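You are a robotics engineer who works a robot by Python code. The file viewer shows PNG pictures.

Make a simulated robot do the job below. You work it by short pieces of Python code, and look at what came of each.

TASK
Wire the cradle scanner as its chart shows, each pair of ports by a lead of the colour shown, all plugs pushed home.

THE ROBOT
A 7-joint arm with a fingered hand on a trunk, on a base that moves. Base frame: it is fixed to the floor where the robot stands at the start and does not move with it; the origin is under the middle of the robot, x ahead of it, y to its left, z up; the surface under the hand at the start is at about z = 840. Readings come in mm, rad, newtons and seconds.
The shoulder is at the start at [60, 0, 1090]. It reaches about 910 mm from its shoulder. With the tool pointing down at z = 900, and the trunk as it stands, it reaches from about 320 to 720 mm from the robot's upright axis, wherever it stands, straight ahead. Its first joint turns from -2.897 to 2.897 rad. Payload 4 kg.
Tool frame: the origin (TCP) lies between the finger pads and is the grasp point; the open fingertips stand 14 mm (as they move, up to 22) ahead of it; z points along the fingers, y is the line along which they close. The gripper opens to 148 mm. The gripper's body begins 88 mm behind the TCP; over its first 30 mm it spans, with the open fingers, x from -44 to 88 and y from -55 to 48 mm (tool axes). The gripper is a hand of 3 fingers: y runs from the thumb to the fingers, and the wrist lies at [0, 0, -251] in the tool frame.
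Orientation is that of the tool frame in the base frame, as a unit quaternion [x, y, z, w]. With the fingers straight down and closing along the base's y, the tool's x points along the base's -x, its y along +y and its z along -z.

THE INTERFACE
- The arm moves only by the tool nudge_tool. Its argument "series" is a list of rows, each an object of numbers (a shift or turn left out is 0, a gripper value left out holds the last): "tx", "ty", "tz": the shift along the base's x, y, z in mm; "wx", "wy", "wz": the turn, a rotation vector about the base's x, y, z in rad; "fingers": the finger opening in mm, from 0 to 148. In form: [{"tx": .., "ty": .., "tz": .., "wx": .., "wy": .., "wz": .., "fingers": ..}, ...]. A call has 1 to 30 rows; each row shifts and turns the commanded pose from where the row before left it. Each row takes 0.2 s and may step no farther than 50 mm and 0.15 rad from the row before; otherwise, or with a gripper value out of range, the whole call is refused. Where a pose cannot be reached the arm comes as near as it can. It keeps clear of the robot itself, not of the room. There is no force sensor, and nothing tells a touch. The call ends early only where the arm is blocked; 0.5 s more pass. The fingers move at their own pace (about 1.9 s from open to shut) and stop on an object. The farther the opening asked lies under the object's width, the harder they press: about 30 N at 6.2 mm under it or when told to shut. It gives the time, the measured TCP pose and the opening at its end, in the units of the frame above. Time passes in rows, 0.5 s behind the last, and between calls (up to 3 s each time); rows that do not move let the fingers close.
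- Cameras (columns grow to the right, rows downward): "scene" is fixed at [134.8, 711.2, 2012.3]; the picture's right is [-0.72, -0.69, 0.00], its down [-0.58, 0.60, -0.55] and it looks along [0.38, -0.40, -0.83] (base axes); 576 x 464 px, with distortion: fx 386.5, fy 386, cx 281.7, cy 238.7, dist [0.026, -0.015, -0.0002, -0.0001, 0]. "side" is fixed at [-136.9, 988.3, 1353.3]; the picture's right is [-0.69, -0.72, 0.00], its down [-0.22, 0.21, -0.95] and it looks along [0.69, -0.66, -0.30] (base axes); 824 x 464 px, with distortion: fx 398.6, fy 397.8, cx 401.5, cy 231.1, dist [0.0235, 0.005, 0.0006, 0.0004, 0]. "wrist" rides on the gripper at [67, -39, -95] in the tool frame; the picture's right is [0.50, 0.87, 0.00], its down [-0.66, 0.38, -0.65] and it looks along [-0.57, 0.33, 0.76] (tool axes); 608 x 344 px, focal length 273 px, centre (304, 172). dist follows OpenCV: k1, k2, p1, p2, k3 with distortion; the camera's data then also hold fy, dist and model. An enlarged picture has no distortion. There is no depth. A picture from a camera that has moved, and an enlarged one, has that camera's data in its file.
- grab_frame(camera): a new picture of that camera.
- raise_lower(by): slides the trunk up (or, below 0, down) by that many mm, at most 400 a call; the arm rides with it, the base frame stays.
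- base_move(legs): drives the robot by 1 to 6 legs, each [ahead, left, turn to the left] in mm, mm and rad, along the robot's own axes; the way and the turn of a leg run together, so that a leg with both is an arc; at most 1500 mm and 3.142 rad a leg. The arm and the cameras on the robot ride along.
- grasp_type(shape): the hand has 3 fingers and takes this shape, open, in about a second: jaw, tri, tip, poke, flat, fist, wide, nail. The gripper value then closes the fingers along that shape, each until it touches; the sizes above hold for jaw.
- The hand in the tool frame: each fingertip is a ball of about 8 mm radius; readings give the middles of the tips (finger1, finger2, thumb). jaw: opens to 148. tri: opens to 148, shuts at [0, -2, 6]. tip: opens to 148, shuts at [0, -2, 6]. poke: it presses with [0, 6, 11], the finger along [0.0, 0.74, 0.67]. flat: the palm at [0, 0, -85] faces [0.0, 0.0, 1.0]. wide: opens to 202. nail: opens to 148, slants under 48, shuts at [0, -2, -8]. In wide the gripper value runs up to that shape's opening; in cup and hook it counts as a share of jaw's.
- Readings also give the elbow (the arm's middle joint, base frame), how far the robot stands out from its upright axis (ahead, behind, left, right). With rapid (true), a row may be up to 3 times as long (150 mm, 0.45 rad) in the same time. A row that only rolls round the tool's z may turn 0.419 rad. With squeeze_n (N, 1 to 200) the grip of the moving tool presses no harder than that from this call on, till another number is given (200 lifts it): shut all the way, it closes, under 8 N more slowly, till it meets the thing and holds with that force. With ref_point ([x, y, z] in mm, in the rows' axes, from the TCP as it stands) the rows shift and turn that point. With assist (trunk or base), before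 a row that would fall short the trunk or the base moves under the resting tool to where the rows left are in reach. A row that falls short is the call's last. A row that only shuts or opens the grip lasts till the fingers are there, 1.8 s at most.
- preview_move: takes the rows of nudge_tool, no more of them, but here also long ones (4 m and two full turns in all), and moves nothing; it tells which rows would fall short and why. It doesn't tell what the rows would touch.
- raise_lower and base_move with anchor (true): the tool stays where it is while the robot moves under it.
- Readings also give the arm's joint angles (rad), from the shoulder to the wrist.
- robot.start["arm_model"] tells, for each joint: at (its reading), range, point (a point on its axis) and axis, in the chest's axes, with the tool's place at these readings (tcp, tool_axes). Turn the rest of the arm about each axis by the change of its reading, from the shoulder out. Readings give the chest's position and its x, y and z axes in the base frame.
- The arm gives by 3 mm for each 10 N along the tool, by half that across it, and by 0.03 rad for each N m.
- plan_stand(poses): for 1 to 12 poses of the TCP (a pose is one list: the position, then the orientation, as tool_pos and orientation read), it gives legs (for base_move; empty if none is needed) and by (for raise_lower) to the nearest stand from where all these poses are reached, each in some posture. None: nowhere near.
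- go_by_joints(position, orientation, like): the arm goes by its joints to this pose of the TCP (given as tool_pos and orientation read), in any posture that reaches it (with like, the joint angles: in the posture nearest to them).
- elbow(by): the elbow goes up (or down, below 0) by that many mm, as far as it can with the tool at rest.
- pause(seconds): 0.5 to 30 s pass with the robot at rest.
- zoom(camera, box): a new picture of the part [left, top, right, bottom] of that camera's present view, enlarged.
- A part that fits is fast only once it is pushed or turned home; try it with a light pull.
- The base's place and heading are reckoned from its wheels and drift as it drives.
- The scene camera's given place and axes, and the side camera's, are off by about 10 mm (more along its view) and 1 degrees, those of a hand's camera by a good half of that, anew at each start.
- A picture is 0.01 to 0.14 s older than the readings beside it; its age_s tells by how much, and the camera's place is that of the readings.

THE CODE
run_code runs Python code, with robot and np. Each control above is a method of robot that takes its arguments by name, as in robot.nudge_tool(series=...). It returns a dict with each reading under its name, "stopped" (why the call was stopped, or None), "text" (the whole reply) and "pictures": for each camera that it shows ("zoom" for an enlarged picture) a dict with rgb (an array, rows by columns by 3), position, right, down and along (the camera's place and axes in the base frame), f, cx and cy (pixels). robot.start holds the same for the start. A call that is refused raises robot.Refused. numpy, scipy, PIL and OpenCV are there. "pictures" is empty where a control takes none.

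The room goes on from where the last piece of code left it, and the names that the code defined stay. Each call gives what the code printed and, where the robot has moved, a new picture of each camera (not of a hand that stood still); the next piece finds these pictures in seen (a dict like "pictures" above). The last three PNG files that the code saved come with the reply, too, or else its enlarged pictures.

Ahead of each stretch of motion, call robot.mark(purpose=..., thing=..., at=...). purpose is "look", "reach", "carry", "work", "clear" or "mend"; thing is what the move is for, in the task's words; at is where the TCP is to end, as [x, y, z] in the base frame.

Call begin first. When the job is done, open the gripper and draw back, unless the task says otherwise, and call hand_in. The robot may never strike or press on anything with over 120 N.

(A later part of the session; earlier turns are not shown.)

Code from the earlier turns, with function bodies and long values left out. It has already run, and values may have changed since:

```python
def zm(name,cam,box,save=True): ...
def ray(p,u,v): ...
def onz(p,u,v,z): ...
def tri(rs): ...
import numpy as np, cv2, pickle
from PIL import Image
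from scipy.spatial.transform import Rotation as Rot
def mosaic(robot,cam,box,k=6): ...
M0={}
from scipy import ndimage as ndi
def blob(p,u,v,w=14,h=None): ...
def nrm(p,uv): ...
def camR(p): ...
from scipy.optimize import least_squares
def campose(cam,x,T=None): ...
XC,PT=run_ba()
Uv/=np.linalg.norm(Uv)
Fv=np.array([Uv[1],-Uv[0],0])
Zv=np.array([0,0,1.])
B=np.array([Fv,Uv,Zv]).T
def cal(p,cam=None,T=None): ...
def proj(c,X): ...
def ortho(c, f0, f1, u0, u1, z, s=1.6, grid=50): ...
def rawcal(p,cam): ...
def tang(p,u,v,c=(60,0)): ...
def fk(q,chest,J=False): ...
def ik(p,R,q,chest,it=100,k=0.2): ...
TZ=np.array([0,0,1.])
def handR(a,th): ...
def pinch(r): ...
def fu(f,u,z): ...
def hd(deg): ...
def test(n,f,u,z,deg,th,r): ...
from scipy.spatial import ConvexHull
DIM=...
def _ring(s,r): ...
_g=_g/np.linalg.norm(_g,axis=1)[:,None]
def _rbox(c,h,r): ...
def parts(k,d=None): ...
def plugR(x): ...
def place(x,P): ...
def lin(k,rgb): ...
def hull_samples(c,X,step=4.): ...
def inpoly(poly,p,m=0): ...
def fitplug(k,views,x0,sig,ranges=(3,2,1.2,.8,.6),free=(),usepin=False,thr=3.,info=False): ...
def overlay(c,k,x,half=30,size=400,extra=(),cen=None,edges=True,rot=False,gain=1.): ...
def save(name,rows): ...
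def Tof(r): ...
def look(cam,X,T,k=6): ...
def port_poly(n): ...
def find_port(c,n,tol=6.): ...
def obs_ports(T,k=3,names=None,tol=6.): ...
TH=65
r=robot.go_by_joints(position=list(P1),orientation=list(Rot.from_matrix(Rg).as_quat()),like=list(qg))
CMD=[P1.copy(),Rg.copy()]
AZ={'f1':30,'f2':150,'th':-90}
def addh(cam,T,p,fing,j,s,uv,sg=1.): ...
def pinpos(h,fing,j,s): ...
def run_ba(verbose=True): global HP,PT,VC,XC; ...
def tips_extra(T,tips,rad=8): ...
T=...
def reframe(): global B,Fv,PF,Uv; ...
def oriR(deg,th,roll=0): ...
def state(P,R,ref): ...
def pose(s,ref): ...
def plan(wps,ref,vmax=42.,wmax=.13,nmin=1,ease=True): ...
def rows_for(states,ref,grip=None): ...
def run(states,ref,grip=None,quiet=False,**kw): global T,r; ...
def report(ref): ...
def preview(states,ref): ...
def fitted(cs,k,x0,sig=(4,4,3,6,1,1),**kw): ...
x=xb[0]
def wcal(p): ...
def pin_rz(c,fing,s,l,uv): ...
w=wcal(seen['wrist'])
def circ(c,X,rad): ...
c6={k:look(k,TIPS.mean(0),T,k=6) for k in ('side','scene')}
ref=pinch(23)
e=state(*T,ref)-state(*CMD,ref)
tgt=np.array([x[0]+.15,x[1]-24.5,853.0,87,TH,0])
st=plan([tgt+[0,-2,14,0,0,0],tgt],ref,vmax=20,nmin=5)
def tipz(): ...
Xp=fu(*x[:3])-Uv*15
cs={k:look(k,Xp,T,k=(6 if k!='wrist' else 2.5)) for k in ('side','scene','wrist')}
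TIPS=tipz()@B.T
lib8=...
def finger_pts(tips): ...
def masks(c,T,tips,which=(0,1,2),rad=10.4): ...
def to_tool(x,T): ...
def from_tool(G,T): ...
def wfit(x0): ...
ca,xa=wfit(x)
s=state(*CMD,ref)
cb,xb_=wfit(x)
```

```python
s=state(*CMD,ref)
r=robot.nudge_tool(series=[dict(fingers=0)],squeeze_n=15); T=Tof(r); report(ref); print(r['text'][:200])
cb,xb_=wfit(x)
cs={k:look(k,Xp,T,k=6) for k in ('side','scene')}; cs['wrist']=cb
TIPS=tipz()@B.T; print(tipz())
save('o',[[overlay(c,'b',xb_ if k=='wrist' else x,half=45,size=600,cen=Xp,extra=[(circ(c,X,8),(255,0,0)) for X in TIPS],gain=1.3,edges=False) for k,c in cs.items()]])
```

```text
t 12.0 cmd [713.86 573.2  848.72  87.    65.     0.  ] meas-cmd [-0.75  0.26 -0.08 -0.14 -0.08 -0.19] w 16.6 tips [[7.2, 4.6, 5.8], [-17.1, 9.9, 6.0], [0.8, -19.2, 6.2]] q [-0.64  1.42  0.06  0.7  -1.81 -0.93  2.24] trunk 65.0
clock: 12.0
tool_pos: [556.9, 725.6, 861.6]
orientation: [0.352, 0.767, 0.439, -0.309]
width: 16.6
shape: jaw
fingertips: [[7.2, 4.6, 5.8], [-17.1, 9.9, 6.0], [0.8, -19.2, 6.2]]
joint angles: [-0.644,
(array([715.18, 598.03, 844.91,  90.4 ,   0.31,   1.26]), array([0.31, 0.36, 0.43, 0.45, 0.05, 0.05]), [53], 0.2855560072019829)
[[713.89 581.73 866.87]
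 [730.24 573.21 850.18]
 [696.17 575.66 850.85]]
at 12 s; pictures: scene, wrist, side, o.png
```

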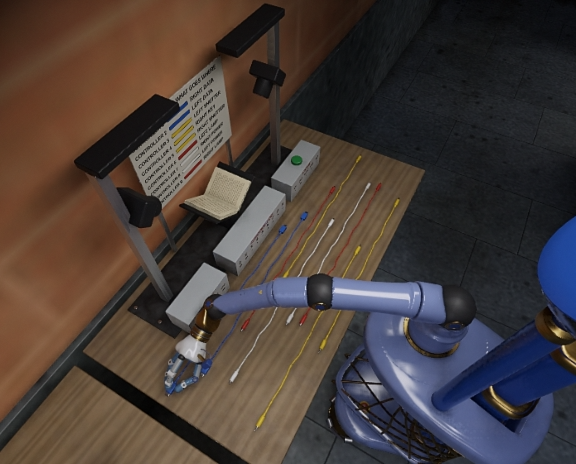

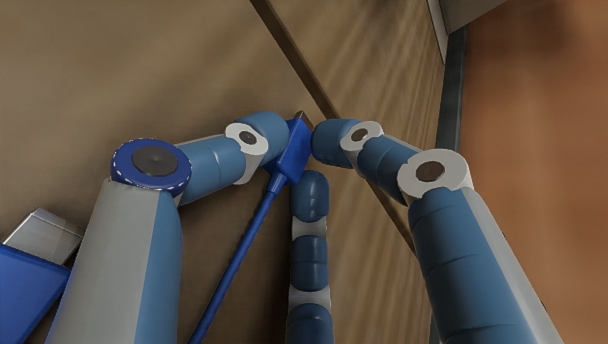

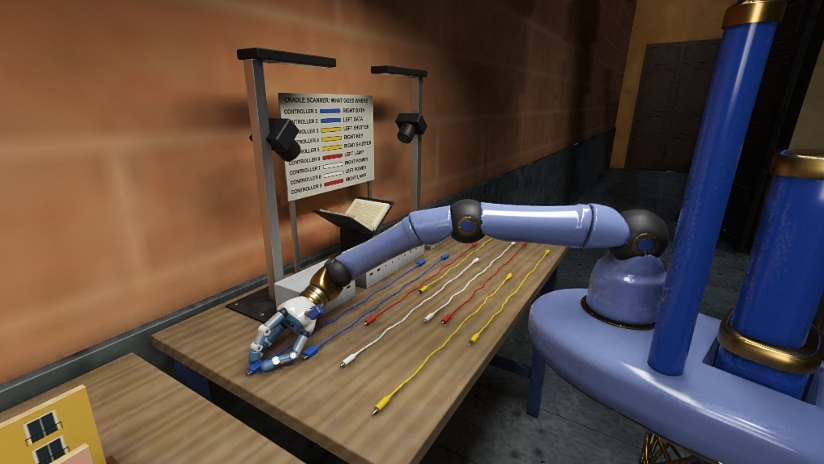

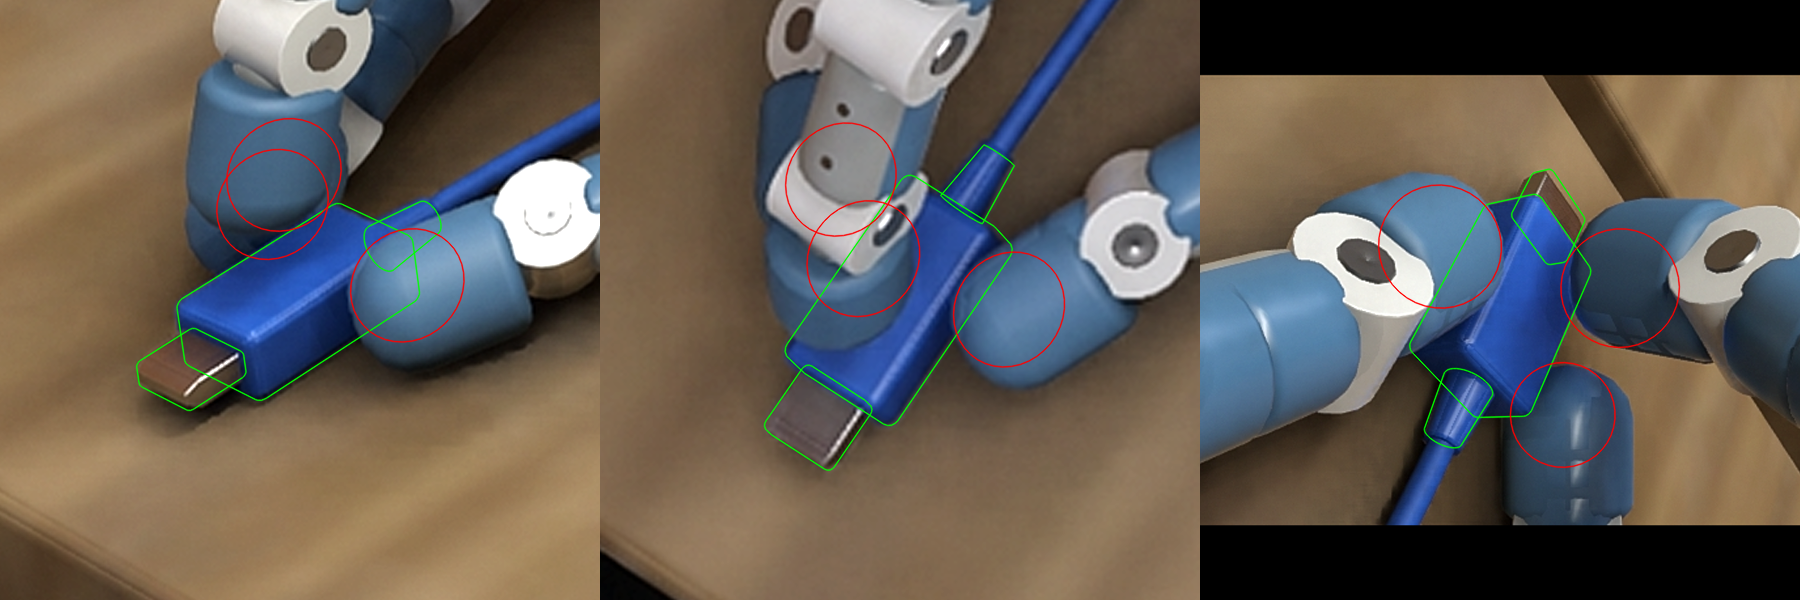

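```python
lib9=r'''
def boxes():
    out=[]
    for a,b in (('Lfr','Lft'),('Cfr','Cfl'),('Rfr','Rfl')):
        p,q=B.T@PT[a+'_t'],B.T@PT[b+'_t']; out.append((np.array([PF['C1'][0],p[1],830]),np.array([PF['C1'][0]+90,q[1],p[2]+.5])))
    out.append((np.array([838,-110,830]),np.array([1000,130,1030])))
    return out
ZT=839.8
def hand_spheres(tips):
    F=finger_pts(tips); S=[]
    for i,fg in enumerate(F):
        S.append((np.array(tips[i],float),8.,'tip%d'%i))
        for t in (.5,1): S.append((np.array(tips[i])*(1-t)+fg[1]*t,8.3,'dist%d'%i))
        for j in (1,2):
            for t in (.33,.66,1): S.append((fg[j]*(1-t)+fg[j+1]*t,10.,'fing%d'%i))
        S.append((fg[3]*[.95,.95,0]-TZ*98,15.,'palm'))
    S+=[(-TZ*112,36.,'palm'),(-TZ*140,30.,'flange'),(-TZ*165,30.,'flange'),(-TZ*190,34.,'link'),(-TZ*220,38.,'link'),(-TZ*251,44.,'wrist'),(np.array([71.5,-41.5,-101]),17.,'cam'),(np.array([50,-29,-108]),7.,'rod')]
    return S
def tips_at(rad,top=None):
    return [[(top if (n=='f1' and top) else rad)*np.cos(np.radians(AZ[n])),(top if (n=='f1' and top) else rad)*np.sin(np.radians(AZ[n])),6] for n in('f1','f2','th')]
SEATED={}
def clear(states,ref,tips,show=True):
    S=hand_spheres(tips); C=np.array([s[0] for s in S]); Rr=np.array([s[1] for s in S]); worst={}
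    obs=[('box%d'%i,a,b) for i,(a,b) in enumerate(boxes())]
    for n,k in SEATED.items():
        h=np.array([0,9,6]) if k=='b' else np.array([0,5.5,5.5]); obs.append((n,PF[n]-h-[30,0,0],PF[n]+h))
    for si,s in enumerate(states):
        p,R=pose(s,ref); X=(C@R.T+p)@B
        for n,a,b in obs+[('table',np.array([340,-700,700]),np.array([1100,640,ZT]))]:
            d=np.linalg.norm(X-np.clip(X,a,b),axis=1)-Rr; i=int(np.argmin(d))
            if d[i]<worst.get(n,(20,))[0]: worst[n]=(round(float(d[i]),1),S[i][2],si)
    if show: print('clearance',worst)
    return worst
def reach(states,ref):
    q=np.array(r['joint angles']); ch=np.array([41.,112,1090+65-r['trunk travel left (down, up)'][1]]); em=0; qs=[]
    for s in states:
        q,e=ik(*pose(s,ref),q,ch,it=30,k=.02); em=max(em,e); qs.append(q)
    qs=np.array(qs); print('ik err %.1f'%em,'q min',qs.min(0),'max',qs.max(0))
def inhand(k,G,others=(),sig=(1.5,1.5,1.5,3,6,2),zoom=2.6,ranges=(3,2,1.2,.8,.6),Tc=None):
    Tc=Tc or (CMD[0].copy(),T[1]); x0=from_tool(G,Tc); cen=place(x0,np.array([[-8.,0,0]]))[0]
    cs=[look('wrist',cen,Tc,k=zoom)]+[look(c,cen,Tc,6) for c in others]
    for c in cs: c['masks']=masks(c,Tc,r['fingertips'],(0,2))
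    f_=fitplug(k,cs,x0,sig,ranges=ranges,usepin=True); print('plug',f_[0],'sd',f_[1],f_[2],round(f_[3],2),'shift',f_[0]-x0)
    return f_[0],to_tool(f_[0],Tc),cs
'''
open('lib9.py','w').write(lib9); exec(lib9)
G=to_tool(xb_*[1,1,1,1,0,0],(CMD[0],T[1])); G_table=G
robot.mark(purpose='carry',thing='blue lead, first plug to LEFT DATA',at=list(fu(724,256.7,895)))
s=state(*CMD,ref)
st=plan([s+[0,0,12,0,0,0],s+[-5,-4,36,-3,0,0]],ref,vmax=14,nmin=4); clear(st,ref,r['fingertips'])
run(st,ref)
xh,G,cs=inhand('b',G)
cs+=[look(k,place(xh,np.array([[-8.,0,0]]))[0],T,6) for k in('side','scene')]
save('o',[[overlay(c,'b',xh,half=45,size=600,gain=1.3) for c in cs]])
```

```text
clearance {'box0': (11.6, 'link', 0), 'table': (3.3, 'dist1', 0)}
t 13.7 cmd [708.86 569.2  884.72  84.    65.     0.  ] meas-cmd [-1.46 -0.02 -0.58  0.17 -0.09  0.06] w 14.4 tips [[-0.2, -1.4, 2.2], [-12.2, 9.5, 4.3], [-0.5, -15.4, 5.7]] q [-0.63  1.26  0.08  0.92 -1.75 -0.86  2.17] trunk 65.0
plug [711.77 593.59 881.02  87.23  -2.08  -1.8 ] sd [0.43 0.53 0.55 0.91 0.69 1.34] [45] 0.29 shift [ 0.49 -0.35  0.11 -0.47 -2.08 -2.05]
at 14 s; pictures: scene, wrist, side, o.png
```

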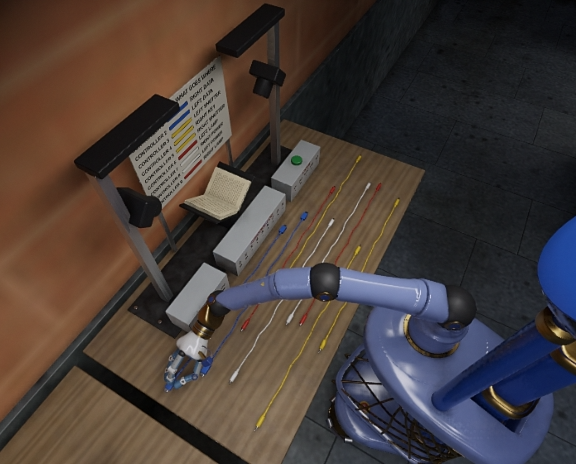

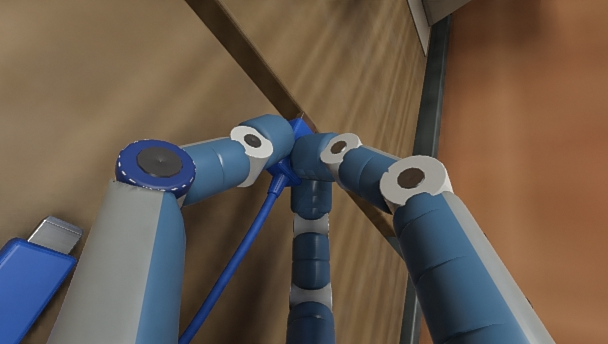

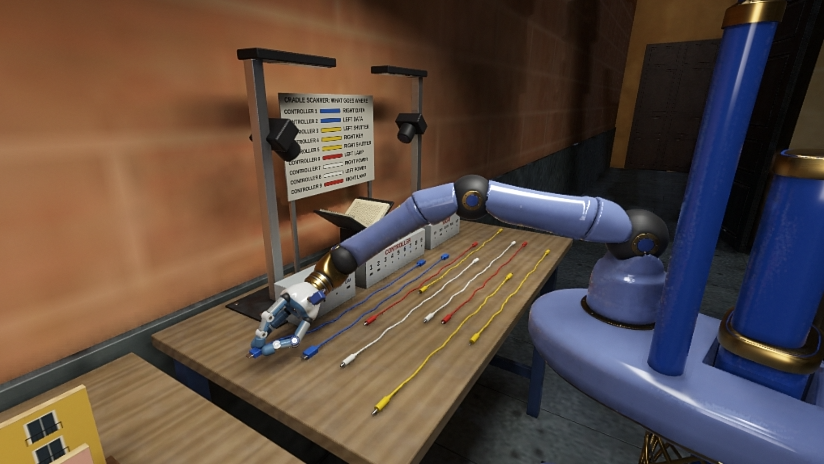

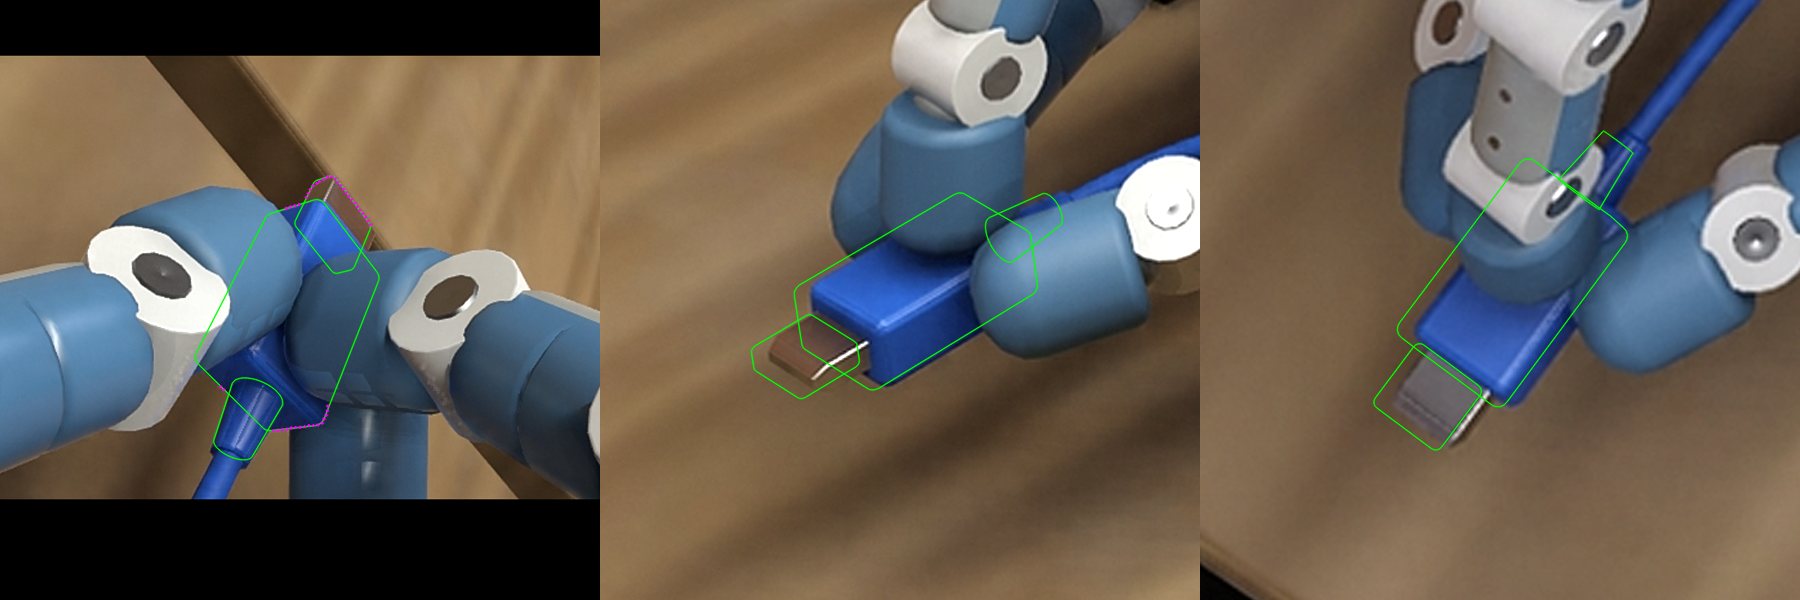

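```python
r=robot.pause(seconds=0.5); T=Tof(r); report(ref)
def fit3(k,x0,cams=('wrist','side','scene'),Tc=None,sig=(3,3,3,4,6,3),ranges=(3,2,1.2,.8,.6),zoom=2.6):
    Tc=Tc or T; cen=place(x0,np.array([[-8.,0,0]]))[0]
    cs=[look(c,cen,Tc,zoom if c=='wrist' else 6) for c in cams]
    for c in cs: c['masks']=masks(c,Tc,r['fingertips'],(0,2))
    out=[]
    for grp in ([c for c in cs if c['cam']=='wrist'],[c for c in cs if c['cam']!='wrist']):
        if grp:
            f_=fitplug(k,grp,x0,sig,ranges=ranges,usepin=True); print([c['cam'] for c in grp],f_[0],'sd',f_[1],f_[2],round(f_[3],2)); out.append(f_[0])
    return cs,out
cs,(xw,xf)=fit3('b',from_tool(G,T))
TIPS=tipz()@B.T; print('tips in plug frame',(TIPS-B@xf[:3])@plugR(xf))
save('o',[[overlay(c,'b',xw if c['cam']=='wrist' else xf,half=35,size=600,gain=1.3,extra=[(circ(c,X,8),(255,0,0)) for X in TIPS]) for c in cs]])
```

```text
t 14.2 cmd [708.86 569.2  884.72  84.    65.     0.  ] meas-cmd [-1.46 -0.02 -0.58  0.17 -0.09  0.06] w 14.1 tips [[-0.2, -1.4, 2.2], [-12.2, 9.5, 4.3], [-0.5, -15.4, 5.7]] q [-0.63  1.26  0.08  0.92 -1.75 -0.87  2.18] trunk 65.0
['wrist'] [710.26 593.46 880.68  86.34  -1.66  -3.06] sd [0.49 0.6  0.63 0.99 0.75 1.44] [45] 0.21
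['side', 'scene'] [709.66 592.63 882.64  88.15   1.94  -1.26] sd [0.17 0.13 0.16 1.01 0.95 1.04] [81, 67] 0.32
tips in plug frame [[-21.93   2.23  13.53]
 [-23.38 -13.04   7.86]
 [-21.28  14.35   5.72]]
at 14 s; pictures: scene, wrist, side, o.png
```

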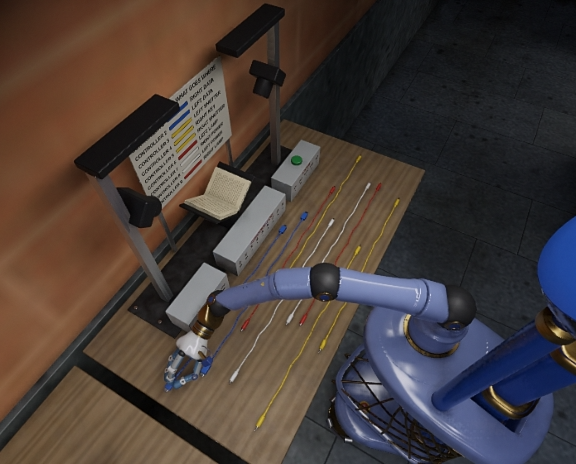

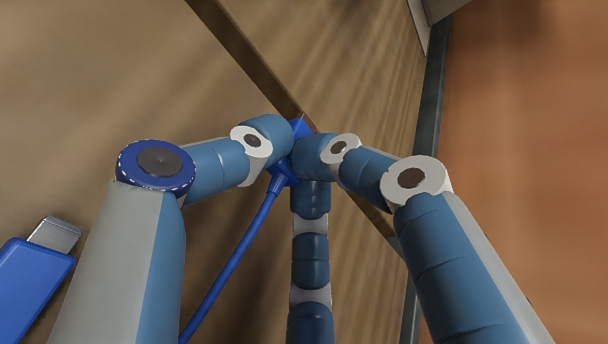

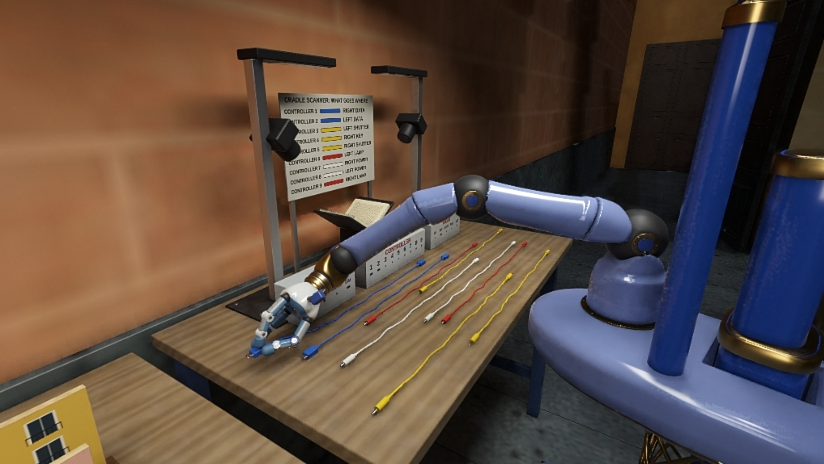

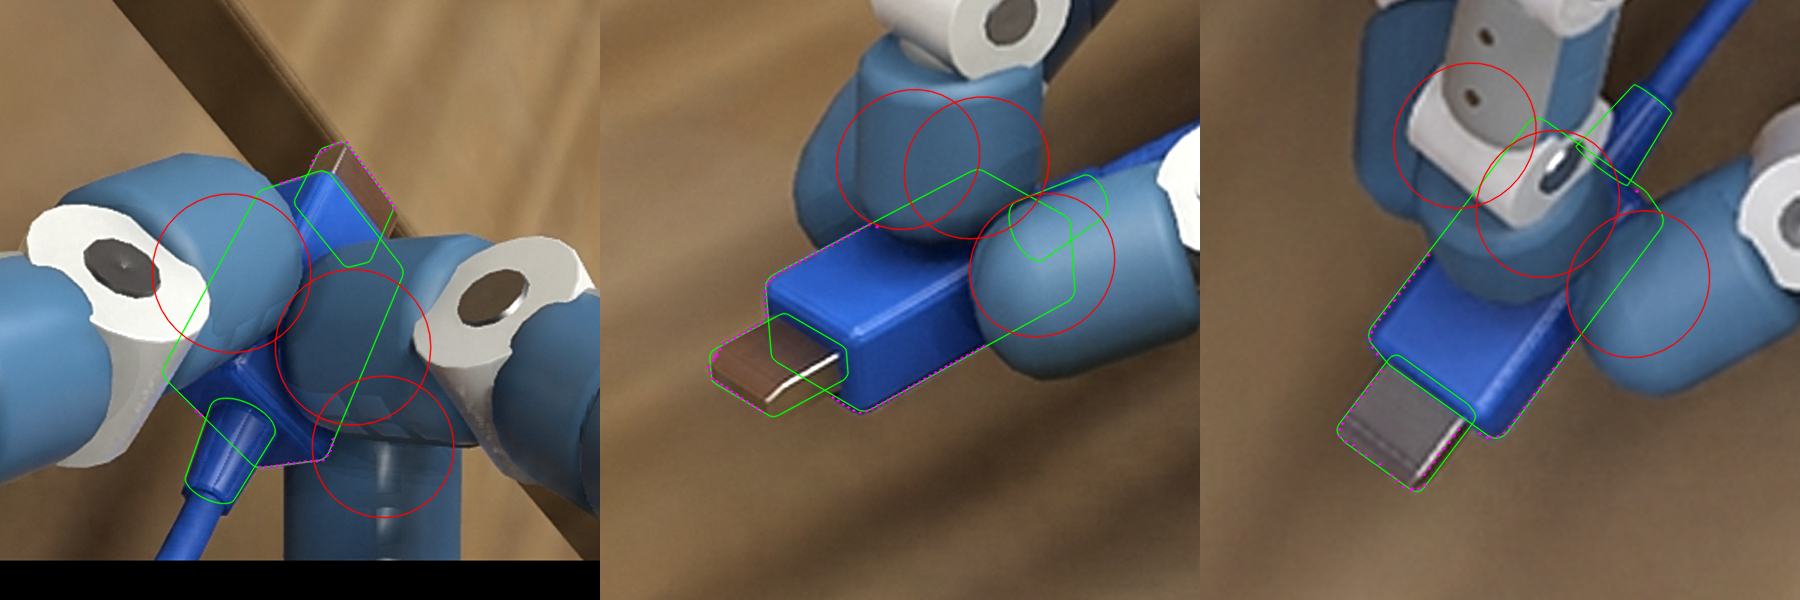

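```python
c=look('side',fu(712,430,860),T,3.2)
ex=[(np.array([fu(712,u,ZT+2) for u in range(200,560,10)]),(0,255,0))]+[(fu(712,u,ZT+2),(255,0,0)) for u in (300,350,400,450,500)]
Image.fromarray(overlay(c,'b',None,half=170,size=800,cen=fu(712,430,860),extra=ex,gain=1.3)[150:650]).save('o.png')
```

```text
at 14 s; pictures: o.png
```

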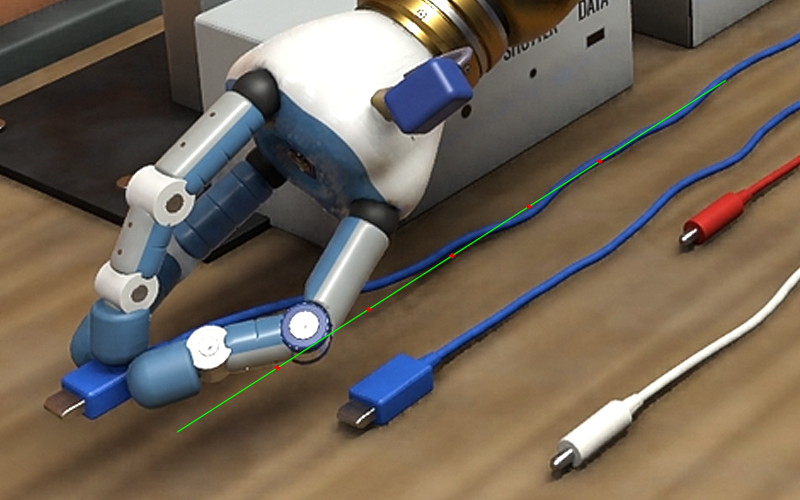

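```python
lib10=r'''
def pstate(G,P,R): return from_tool(G,(P,R))
def hand_for(G,x):
    """tool pose that puts the held plug at x"""
    R=plugR(x)@G[1].T; return B@np.array(x[:3],float)-R@G[0],R
def hs_for(G,x): return state(*hand_for(G,x),G[0])
'''
open('lib10.py','w').write(lib10); exec(lib10)
xm=np.r_[(xw[:3]+xf[:3])/2,87.5,0.5,-1.5]
G=to_tool(xm,T); ref=G[0]
robot.mark(purpose='carry',thing='blue lead, first plug to CONTROLLER 1',at=list(hand_for(G,np.r_[PF['C1'],0,0,0])[0]))
end=hs_for(G,np.r_[PF['C1']-[24,0,0],0,0,0]); print(state(*CMD,ref),end)
st=plan([[690,520,935,68,65],[680,370,955,38,65],[690,215,925,7,65,1],end-[14,-3,-6,0,0,0],end],ref); print(np.array(st)[::2],len(st)); clear(st,ref,r['fingertips']); reach(st,ref)
```

```text
[711.49 593.06 882.28  84.    65.     0.  ] [725.07 154.57 879.08  -3.34  64.32   1.53]
[[708.49 585.86 889.79  82.36  65.     0.  ]
 [692.78 536.57 928.69  71.52  65.     0.  ]
 [684.67 469.09 945.9   57.61  65.     0.  ]
 [680.46 398.7  954.12  43.7   65.     0.  ]
 [680.78 329.35 952.35  29.79  65.     0.11]
 [685.03 260.68 939.    15.89  65.     0.61]
 [695.1  189.16 911.53   2.06  64.79   1.24]
 [718.88 155.17 881.07  -3.34  64.32   1.53]] 16
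clearance {}
ik err 0.0 q min [-0.64  0.54 -0.08  1.03 -1.69 -0.92  1.04] max [-0.51  1.2   0.11  2.31  0.31 -0.68  2.11]
at 14 s; pictures: none, as the robot has not moved
```

```python
run(st,ref)
got=obs_ports(T)
cs,(xw,xf)=fit3('b',from_tool(G,T)); print('pred',from_tool(G,T))
save('o',[[overlay(c,'b',xw if c['cam']=='wrist' else xf,half=38,size=600,gain=1.2,cen=PT['C1']-Fv*25,extra=[(port_poly('C1'),(255,0,0))]) for c in cs]])
```

```text
t 18.0 cmd [725.07 154.57 879.08  -3.34  64.32   1.53] meas-cmd [ 1.65 -1.65  0.46  0.24  0.07 -0.2 ] w 14.6 tips [[-2.3, -1.7, 1.7], [-14.3, 8.3, 4.4], [-0.5, -15.4, 5.7]] q [-0.56  0.75 -0.11  2.18  0.29 -0.9   1.09] trunk 65.0
ports seen {'C1': [1.8, 0.3]}
['wrist'] [726.89 152.59 878.02  -2.87  -1.87   1.46] sd [0.67 0.47 0.68 0.98 0.84 1.55] [40] 0.3
['side', 'scene'] [724.76 154.89 878.73  -5.07  -2.04  -0.32] sd [0.32 0.35 0.33 0.97 1.23 1.99] [40, 35] 0.38
pred [726.72 152.92 879.54   0.24   0.06  -0.2 ]
at 18 s; pictures: scene, wrist, side, o.png
```

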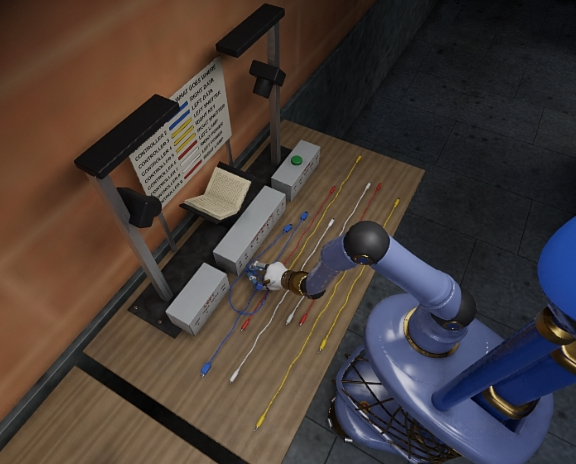

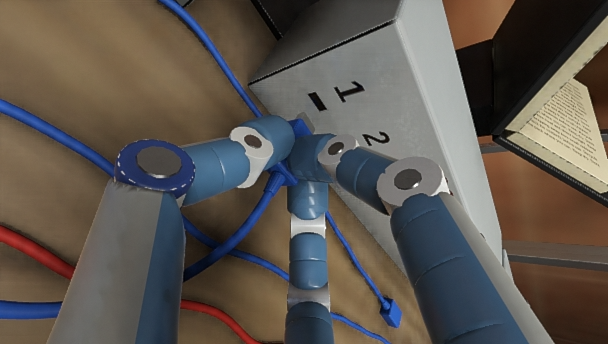

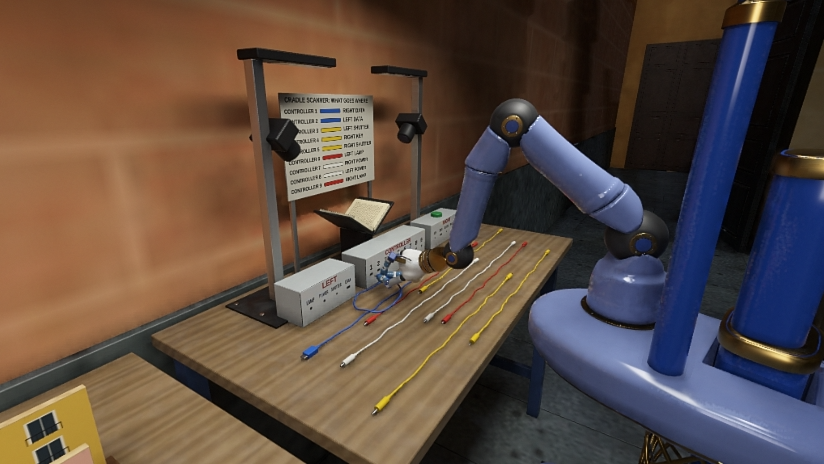

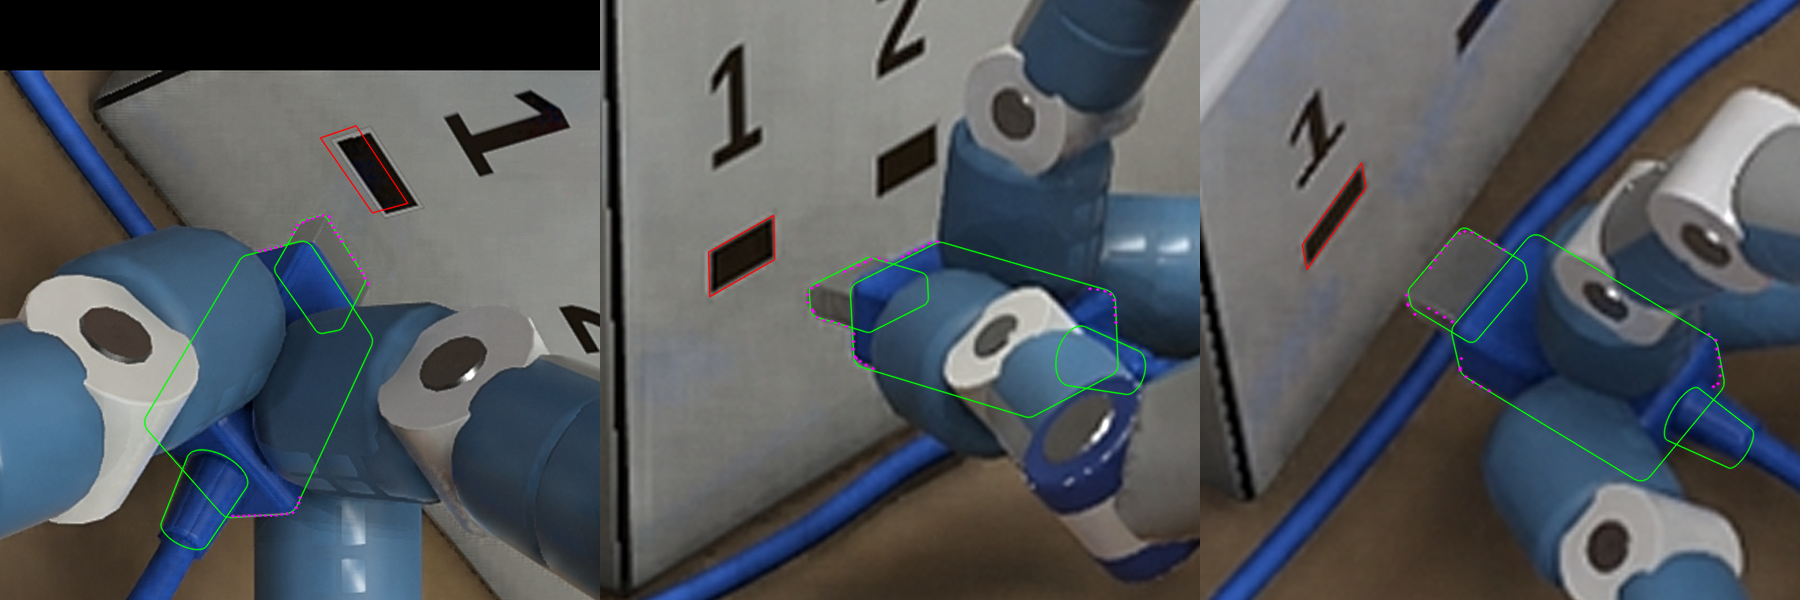

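```python
lib11=r'''
def edges_of(k,c,x,rg,Ps,usepin=True,thr=3.):
    sc=c['f']/((B@x[:3]-c['position'])@c['along']); meas=[]
    Xs=[place(x,P) for P in Ps]; hs=[hull_samples(c,X,max(2.,sc*.6)) for X in Xs]
    K=max(int(rg*sc),2); sg=max(.8,sc*.08); pad=int(3*sg)+1; ts=np.arange(-K-pad,K+pad+.01,.5)
    for pi in ((0,1,2) if usepin else (0,)):
        S=[s for s in hs[pi][0] if not any(inpoly(hs[o][1],s[4],.6*sc) for o in range(3) if o!=pi) and not any(inpoly(m,s[4],.5*sc) for m in c.get('masks',()))
           and 3<s[4][0]<c['rgb'].shape[1]-3 and 3<s[4][1]<c['rgb'].shape[0]-3 and (pi!=2 or abs(Ps[2][s[0],0]-Ps[2][s[1],0])>5)]
        if not S: continue
        P=np.array([s[4] for s in S]); N=np.array([s[3] for s in S]); Tn=N[:,::-1]*[1,-1]; pr=0
        for o in (-.25,0,.25):
            Gd=(P[:,None]+Tn[:,None]*o*sc+N[:,None]*ts[None,:,None]-.5).astype(np.float32)
            pr=pr+cv2.remap(c['rgb'],Gd[...,0],Gd[...,1],cv2.INTER_LINEAR,borderMode=cv2.BORDER_REPLICATE).astype(float)/3
        if pi!=1 and k!='w': g=-ndi.gaussian_filter1d(lin(k,pr),sg*2,axis=1,order=1)*2
        else: g=np.linalg.norm(ndi.gaussian_filter1d(pr,sg*2,axis=1,order=1),axis=2)*2/1.7
        g=g*sg; gw=np.minimum(g,12+g*.1)*np.exp(-.5*(ts/(K*.8))**2)*(np.abs(ts)<=K)
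        for s,a,b in zip(S,g,gw):
            m=int(np.argmax(b))
            while 0<m<len(a)-1 and (a[m+1]>a[m] or a[m-1]>a[m]): m+=1 if a[m+1]>a[m] else -1
            if a[m]<(thr if pi!=1 else thr*.6) or abs(ts[m])>K or m in(0,len(a)-1): continue
            o=ts[m]+.25*(a[m-1]-a[m+1])/(a[m-1]-2*a[m]+a[m+1]-1e-9)
            meas.append((pi,s[0],s[1],s[2],s[3],s[4]+s[3]*o,max(.6,sc*.15)*(1.5 if pi==2 else 1)))
    return meas
def joint(k,cs,x0,sig=(3,3,3,4,5,3),ranges=(2.5,1.5,1.,.7,.5),free=(),sshift=1.2,ports=()):
    x0=np.array(x0,float); sig=np.array(sig,float); d=dict(DIM[k]); x=np.r_[x0,0,0,0,[d[a] for a in free]]
    for c in cs:
        c.setdefault('p0',c['position'].copy()); c['position']=c['p0'].copy(); c['pobs']=[]
        for n in ports:
            b=find_port(c,n,4.)
            if b and c['cam']=='wrist': c['pobs'].append((n,b[0]))
    def cams(x): return [dict(c,position=c['p0']+(x[6:9] if c['cam']=='wrist' else 0)) for c in cs]
    def prs(x):
        return [((proj(c,PT[n])-uv)/(c['f']/((PT[n]-c['position'])@c['along']))/.08) for c in cams(x) for n,uv in c['pobs']]+[x[6:9]/sshift]
    if any(c['pobs'] for c in cs):
        dx=least_squares(lambda s:np.concatenate(prs(np.r_[x0,s])),np.zeros(3)).x; x[6:9]=dx; x[:3]+=B.T@dx; x0=x[:6].copy()
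    for rg in ranges:
        d.update(zip(free,x[9:])); Ps=parts(k,d); groups=[]
        for ci,c in enumerate(cams(x)):
            m=edges_of(k,c,x,rg,Ps); cs[ci]['edges']=np.array([a[5] for a in m]).reshape(-1,2)
            for pi in range(3):
                mm=[a for a in m if a[0]==pi]
                if mm: groups.append((ci,pi)+tuple(np.array([a[i] for a in mm]) for i in range(1,7)))
        def res(x):
            dd=dict(d); dd.update(zip(free,x[9:])); Pp=parts(k,dd) if free else Ps; out=[]; cc=cams(x); X=[place(x,P) for P in Pp]
            for ci,pi,I,J,Tt,N,Q,s in groups:
                uv=proj(cc[ci],X[pi]); e=(((uv[I]*(1-Tt[:,None])+uv[J]*Tt[:,None])-Q)*N).sum(1)/s
                w=max(1.,rg*1.5); out.append(np.sign(e)*w*np.sqrt(np.log1p((e/w)**2))*.5)
            return np.concatenate(out+prs(x)+[(x[:6]-x0)/sig,(x[9:]-[DIM[k][a] for a in free])/1.])
        so=least_squares(res,x,x_scale=1.,max_nfev=30); x=so.x
    C=np.linalg.pinv(so.jac.T@so.jac); sd=np.sqrt(np.diag(C))
    for c,c2 in zip(cs,cams(x)): c['position']=c2['position']
    tip=B.T@place(x,np.array([[DIM[k]['Lp'],0,0]]))[0]
    print('fit',x[:6],'sd',sd[:6],'handshift',B.T@x[6:9],dict(zip(free,np.round(x[9:],2))),[len(c['edges']) for c in cs],'rms %.2f'%np.sqrt(np.mean(so.fun**2)),'ports',[n for c in cs for n,_ in c['pobs']])
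    return x[:6],tip,x[6:9]
def views(x0,Tc,cams=('wrist','side','scene'),zoom=2.6,fwd=0.):
    cen=place(x0,np.array([[-8.+fwd,0,0]]))[0]
    cs=[look(c,cen,Tc,zoom if c=='wrist' else 6) for c in cams]
    for c in cs: c['masks']=masks(c,Tc,r['fingertips'],(0,2) if c['cam']=='wrist' else (0,1,2))
    return cs
def show(cs,k,x,port=None,half=34,size=560,gain=1.25):
    cen=place(x,np.array([[-6.,0,0]]))[0]
    save('o',[[overlay(c,k,x,half=half,size=size,gain=gain,cen=cen,extra=[(port_poly(port),(255,0,0))] if port else []) for c in cs]])
'''
open('lib11.py','w').write(lib11); exec(lib11)
Tc=(CMD[0].copy(),T[1]); x0=from_tool(G,Tc); x0[3:5]=[-3.5,-2]
cs=views(x0,Tc,fwd=6)
xj,tip,dh=joint('b',cs,x0,ports=['C1'],free=('W','H','L','Lp','wp','hp'))
xj,tip,dh=joint('b',cs,x0,ports=['C1']); print('tip-port',tip-PF['C1'])
show(cs,'b',xj,'C1')
```

```text
fit [725.04 154.94 878.84  -2.82  -1.77   1.56] sd [0.39 0.22 0.25 0.8  1.09 1.19] handshift [ 0.6  -0.15 -0.36] {'W': np.float64(17.59), 'H': np.float64(11.43), 'L': np.float64(29.92), 'Lp': np.float64(8.52), 'wp': np.float64(12.64), 'hp': np.float64(4.46)} [72, 32, 45] rms 0.28 ports ['C1']
fit [724.65 154.89 878.66  -4.17  -3.93   0.86] sd [0.27 0.22 0.28 0.61 0.74 1.24] handshift [ 0.32 -0.02 -0.12] {} [66, 33, 45] rms 0.34 ports ['C1']
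tip-port [-14.96  -0.38  -1.08]
at 18 s; pictures: o.png
```

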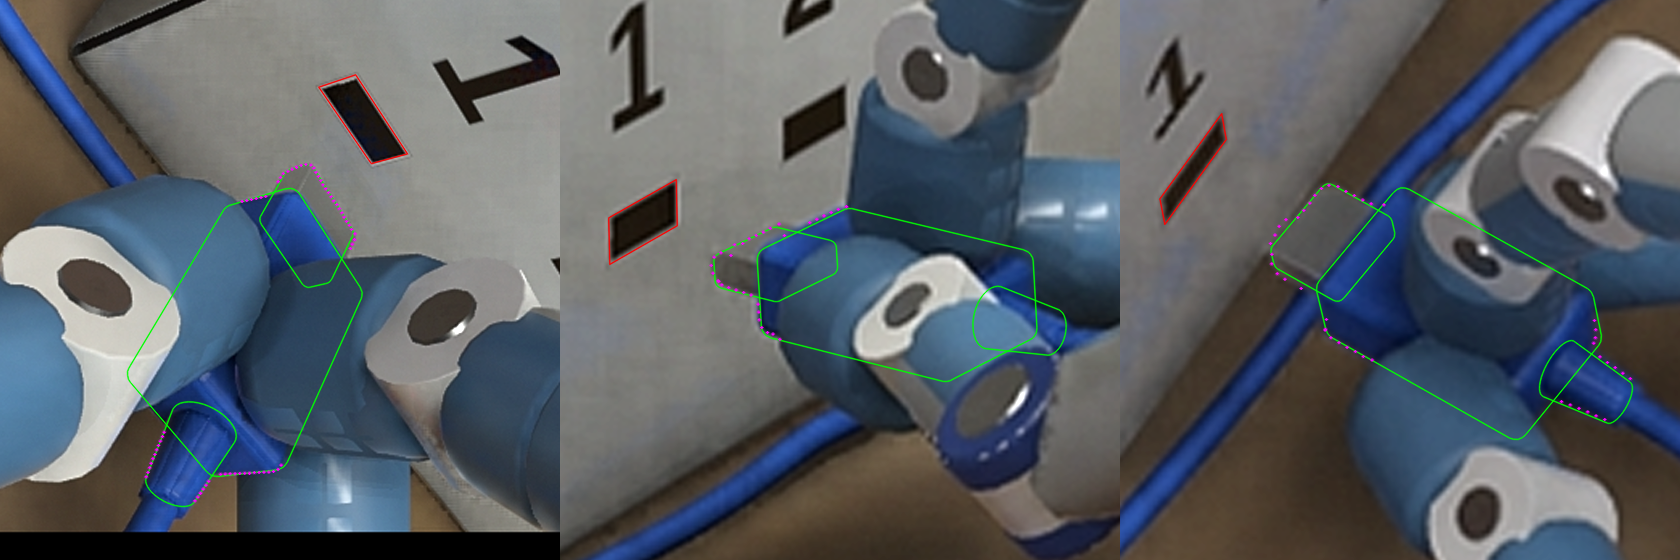

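```python
C0={k:cal(v,k) for k,v in M0.items()}
joint('b',[ca,C0['scene'],C0['side']],x,sig=(2,2,2,2,.3,.3),free=('W','H','L','Lp','wp','hp'),sshift=2)
joint('b',[C0['scene'],C0['side']],[660,504,845.5,90,0,0],sig=(3,3,2,3,.3,.3),free=('W','H','L','Lp','wp','hp'),ranges=(4,2.5,1.5,1,.6))
DIM['b'].update(W=17.8,H=11.4,L=29.9,Lp=8.9,wp=12.3,hp=4.5)
xj,tip,dh=joint('b',cs,x0,ports=['C1']); print('tip-port',tip-PF['C1'])
```

```text
Traceback (most recent call last):
  File "code32", line 3, in <module>
    joint('b',[ca,C0['scene'],C0['side']],x,sig=(2,2,2,2,.3,.3),free=('W','H','L','Lp','wp','hp'),sshift=2)
    ~~~~~^^^^^^^^^^^^^^^^^^^^^^^^^^^^^^^^^^^^^^^^^^^^^^^^^^^^^^^^^^^^^^^^^^^^^^^^^^^^^^^^^^^^^^^^^^^^^^^^^^
KeyError: 'cam'
at 18 s; pictures: none, as the robot has not moved
```

```python
for k in C0: C0[k]['cam']=k
joint('b',[ca,C0['scene'],C0['side']],x,sig=(2,2,2,2,.3,.3),free=('W','H','L','Lp','wp','hp'),sshift=2)
joint('b',[C0['scene'],C0['side']],[660,504,845.5,90,0,0],sig=(3,3,2,3,.3,.3),free=('W','H','L','Lp','wp','hp'),ranges=(4,2.5,1.5,1,.6))
DIM['b'].update(W=17.8,H=11.4,L=29.9,Lp=8.9,wp=12.3,hp=4.5)
xj,tip,dh=joint('b',cs,x0,ports=['C1']); print('tip-port',tip-PF['C1'])
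```

```text
fit [713.2  597.19 845.45  90.08   0.03   1.2 ] sd [0.11 0.14 0.11 0.25 0.22 0.29] handshift [-1.81 -0.26  0.24] {'W': np.float64(17.58), 'H': np.float64(11.74), 'L': np.float64(29.77), 'Lp': np.float64(8.53), 'wp': np.float64(12.67), 'hp': np.float64(4.56)} [133, 130, 162] rms 0.27 ports []
fit [659.12 503.66 845.53  91.12   0.    -0.01] sd [0.13 0.17 0.13 0.33 0.26 0.3 ] handshift [-0. -0.  0.] {'W': np.float64(17.73), 'H': np.float64(11.43), 'L': np.float64(29.53), 'Lp': np.float64(8.72), 'wp': np.float64(12.37), 'hp': np.float64(4.61)} [123, 140] rms 0.24 ports []
fit [724.86 154.94 878.78  -3.28  -2.54   1.12] sd [0.26 0.21 0.26 0.57 0.72 1.17] handshift [ 0.47 -0.09 -0.24] {} [70, 31, 48] rms 0.31 ports ['C1']
tip-port [-15.34  -0.14  -0.7 ]
at 18 s; pictures: none, as the robot has not moved
```

```python
DIM['b'].update(W=17.65,H=11.6,L=29.8,Lp=8.6,wp=12.55,hp=4.55)
xj,tip,dh=joint('b',cs,x0,ports=['C1']); print('tip-port',tip-PF['C1'])
G=to_tool(xj,CMD); ref=G[0]
robot.mark(purpose='work',thing='blue plug into CONTROLLER 1',at=list(hand_for(G,np.r_[PF['C1'],0,0,0])[0]))
tg=np.r_[PF['C1']-[8.6+2.2,0,0],0,0,0]
st=plan([hs_for(G,tg)],ref,vmax=6,nmin=3); run(st,ref)
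Tc=(CMD[0].copy(),T[1]); cs=views(tg,Tc,fwd=2)
xj,tip,dh=joint('b',cs,tg,ports=['C1']); print('tip-port',tip-PF['C1'])
show(cs,'b',xj,'C1',half=28)
```

```text
fit [724.93 154.97 878.86  -2.91  -1.95   1.5 ] sd [0.26 0.2  0.25 0.54 0.68 1.05] handshift [ 0.66 -0.19 -0.41] {} [72, 31, 45] rms 0.27 ports ['C1']
tip-port [-15.56  -0.04  -0.51]
t 19.4 cmd [738.27 154.57 879.08  -0.38  66.28   0.04] meas-cmd [-0.44 -0.61  0.78 -0.07 -0.13  0.15] w 14.6 tips [[-1.0, -1.5, 2.0], [-14.3, 8.3, 4.4], [-0.5, -15.4, 5.7]] q [-0.54  0.78 -0.12  2.15  0.21 -0.93  1.09] trunk 65.0
fit [737.75 155.15 879.69   0.53   0.44   0.54] sd [0.27 0.26 0.25 0.59 0.69 1.04] handshift [-0.06  0.48  0.31] {} [71, 35, 44] rms 0.28 ports []
tip-port [-2.72  0.66  0.67]
at 19 s; pictures: scene, wrist, side, o.png
```

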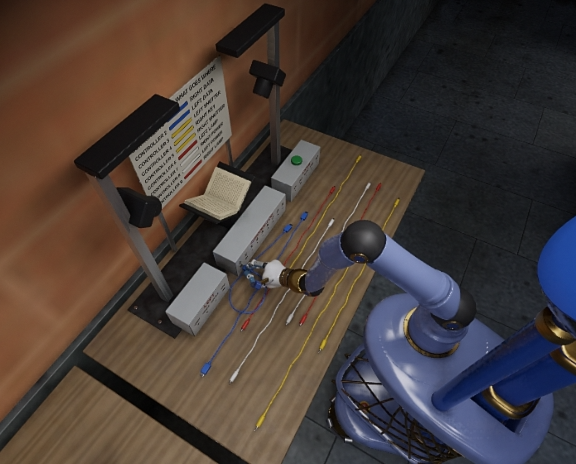

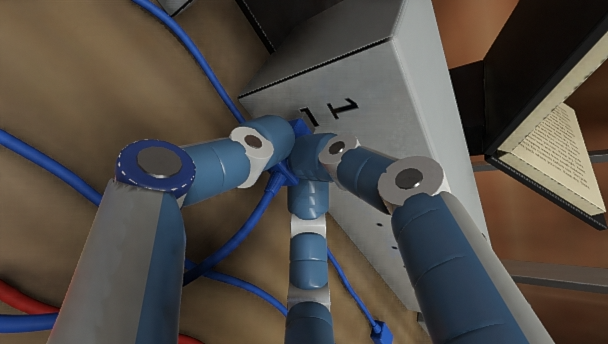

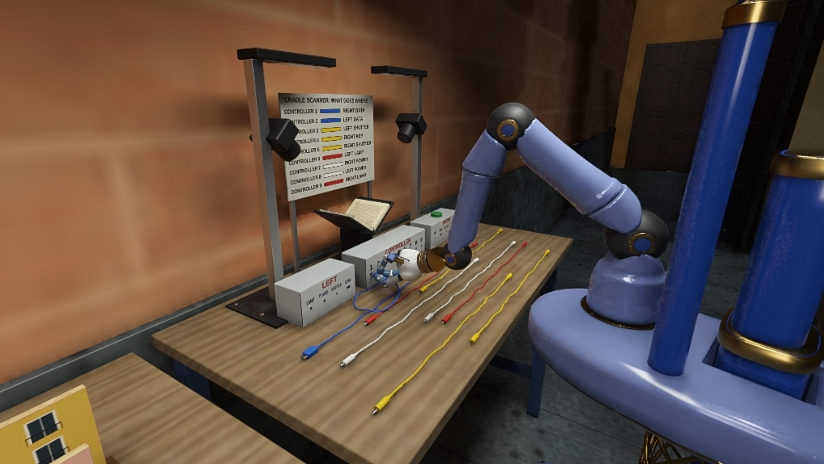

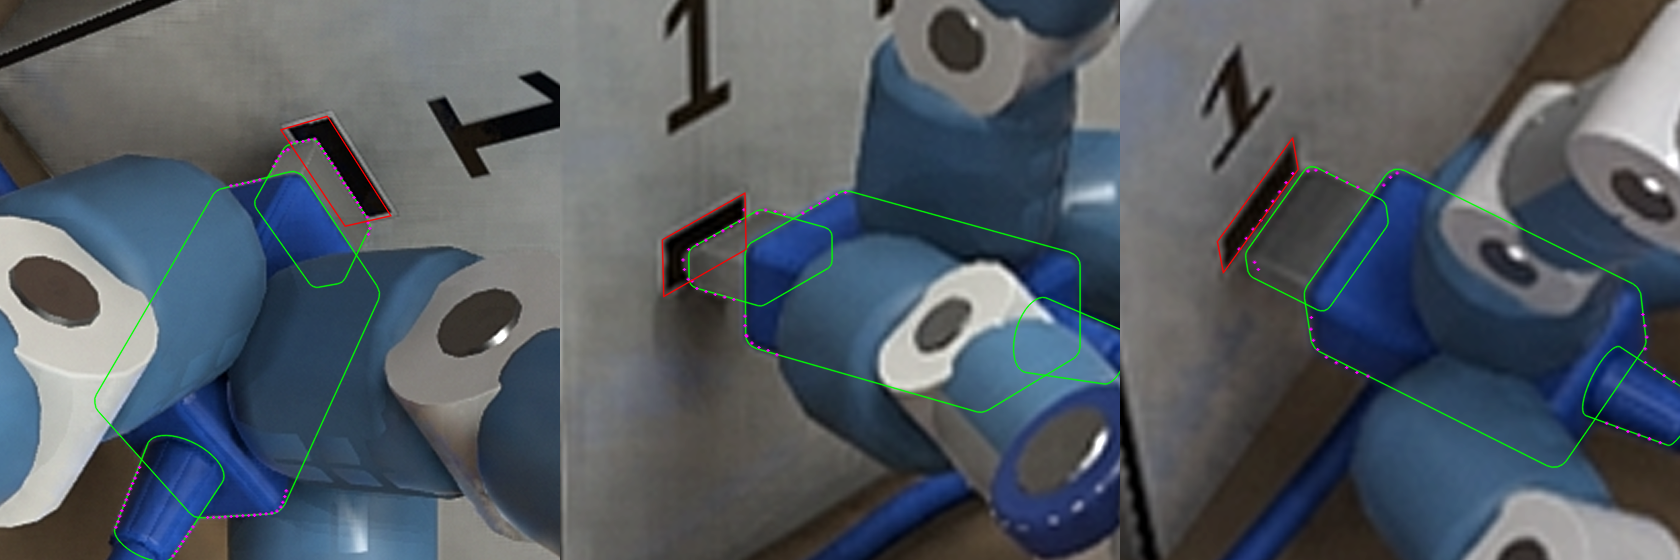

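```python
s=state(*CMD,ref)
run([s+[1.5,-.35,-.35,0,0,0],s+[4,-.35,-.35,0,0,0],s+[6,-.35,-.35,0,0,0],s+[8,-.35,-.35,0,0,0]],ref)
Tc=(CMD[0].copy(),T[1]); x0=from_tool(G,CMD); cs=views(x0,Tc,fwd=2)
DIM['b']['Lp']=3.; xj,tip,dh=joint('b',cs,x0); print('front-port',xj[:3]-PF['C1'])
show(cs,'b',xj,'C1',half=28); DIM['b']['Lp']=8.6
```

```text
t 20.7 cmd [746.27 154.22 878.73  -0.38  66.28   0.04] meas-cmd [-2.5  -1.19 -0.02 -0.26 -0.24  0.12] w 14.5 tips [[0.8, -1.2, 2.0], [-14.3, 8.3, 4.4], [-0.5, -15.4, 5.7]] q [-0.53  0.79 -0.12  2.12  0.21 -0.91  1.09] trunk 65.0
fit [748.05 152.94 875.17   0.76   0.45   0.73] sd [0.35 0.5  0.45 1.41 2.18 2.06] handshift [ 0.87  1.02 -1.  ] {} [38, 14, 27] rms 0.37 ports []
front-port [-1.02 -1.63 -3.91]
at 21 s; pictures: scene, wrist, side, o.png
```

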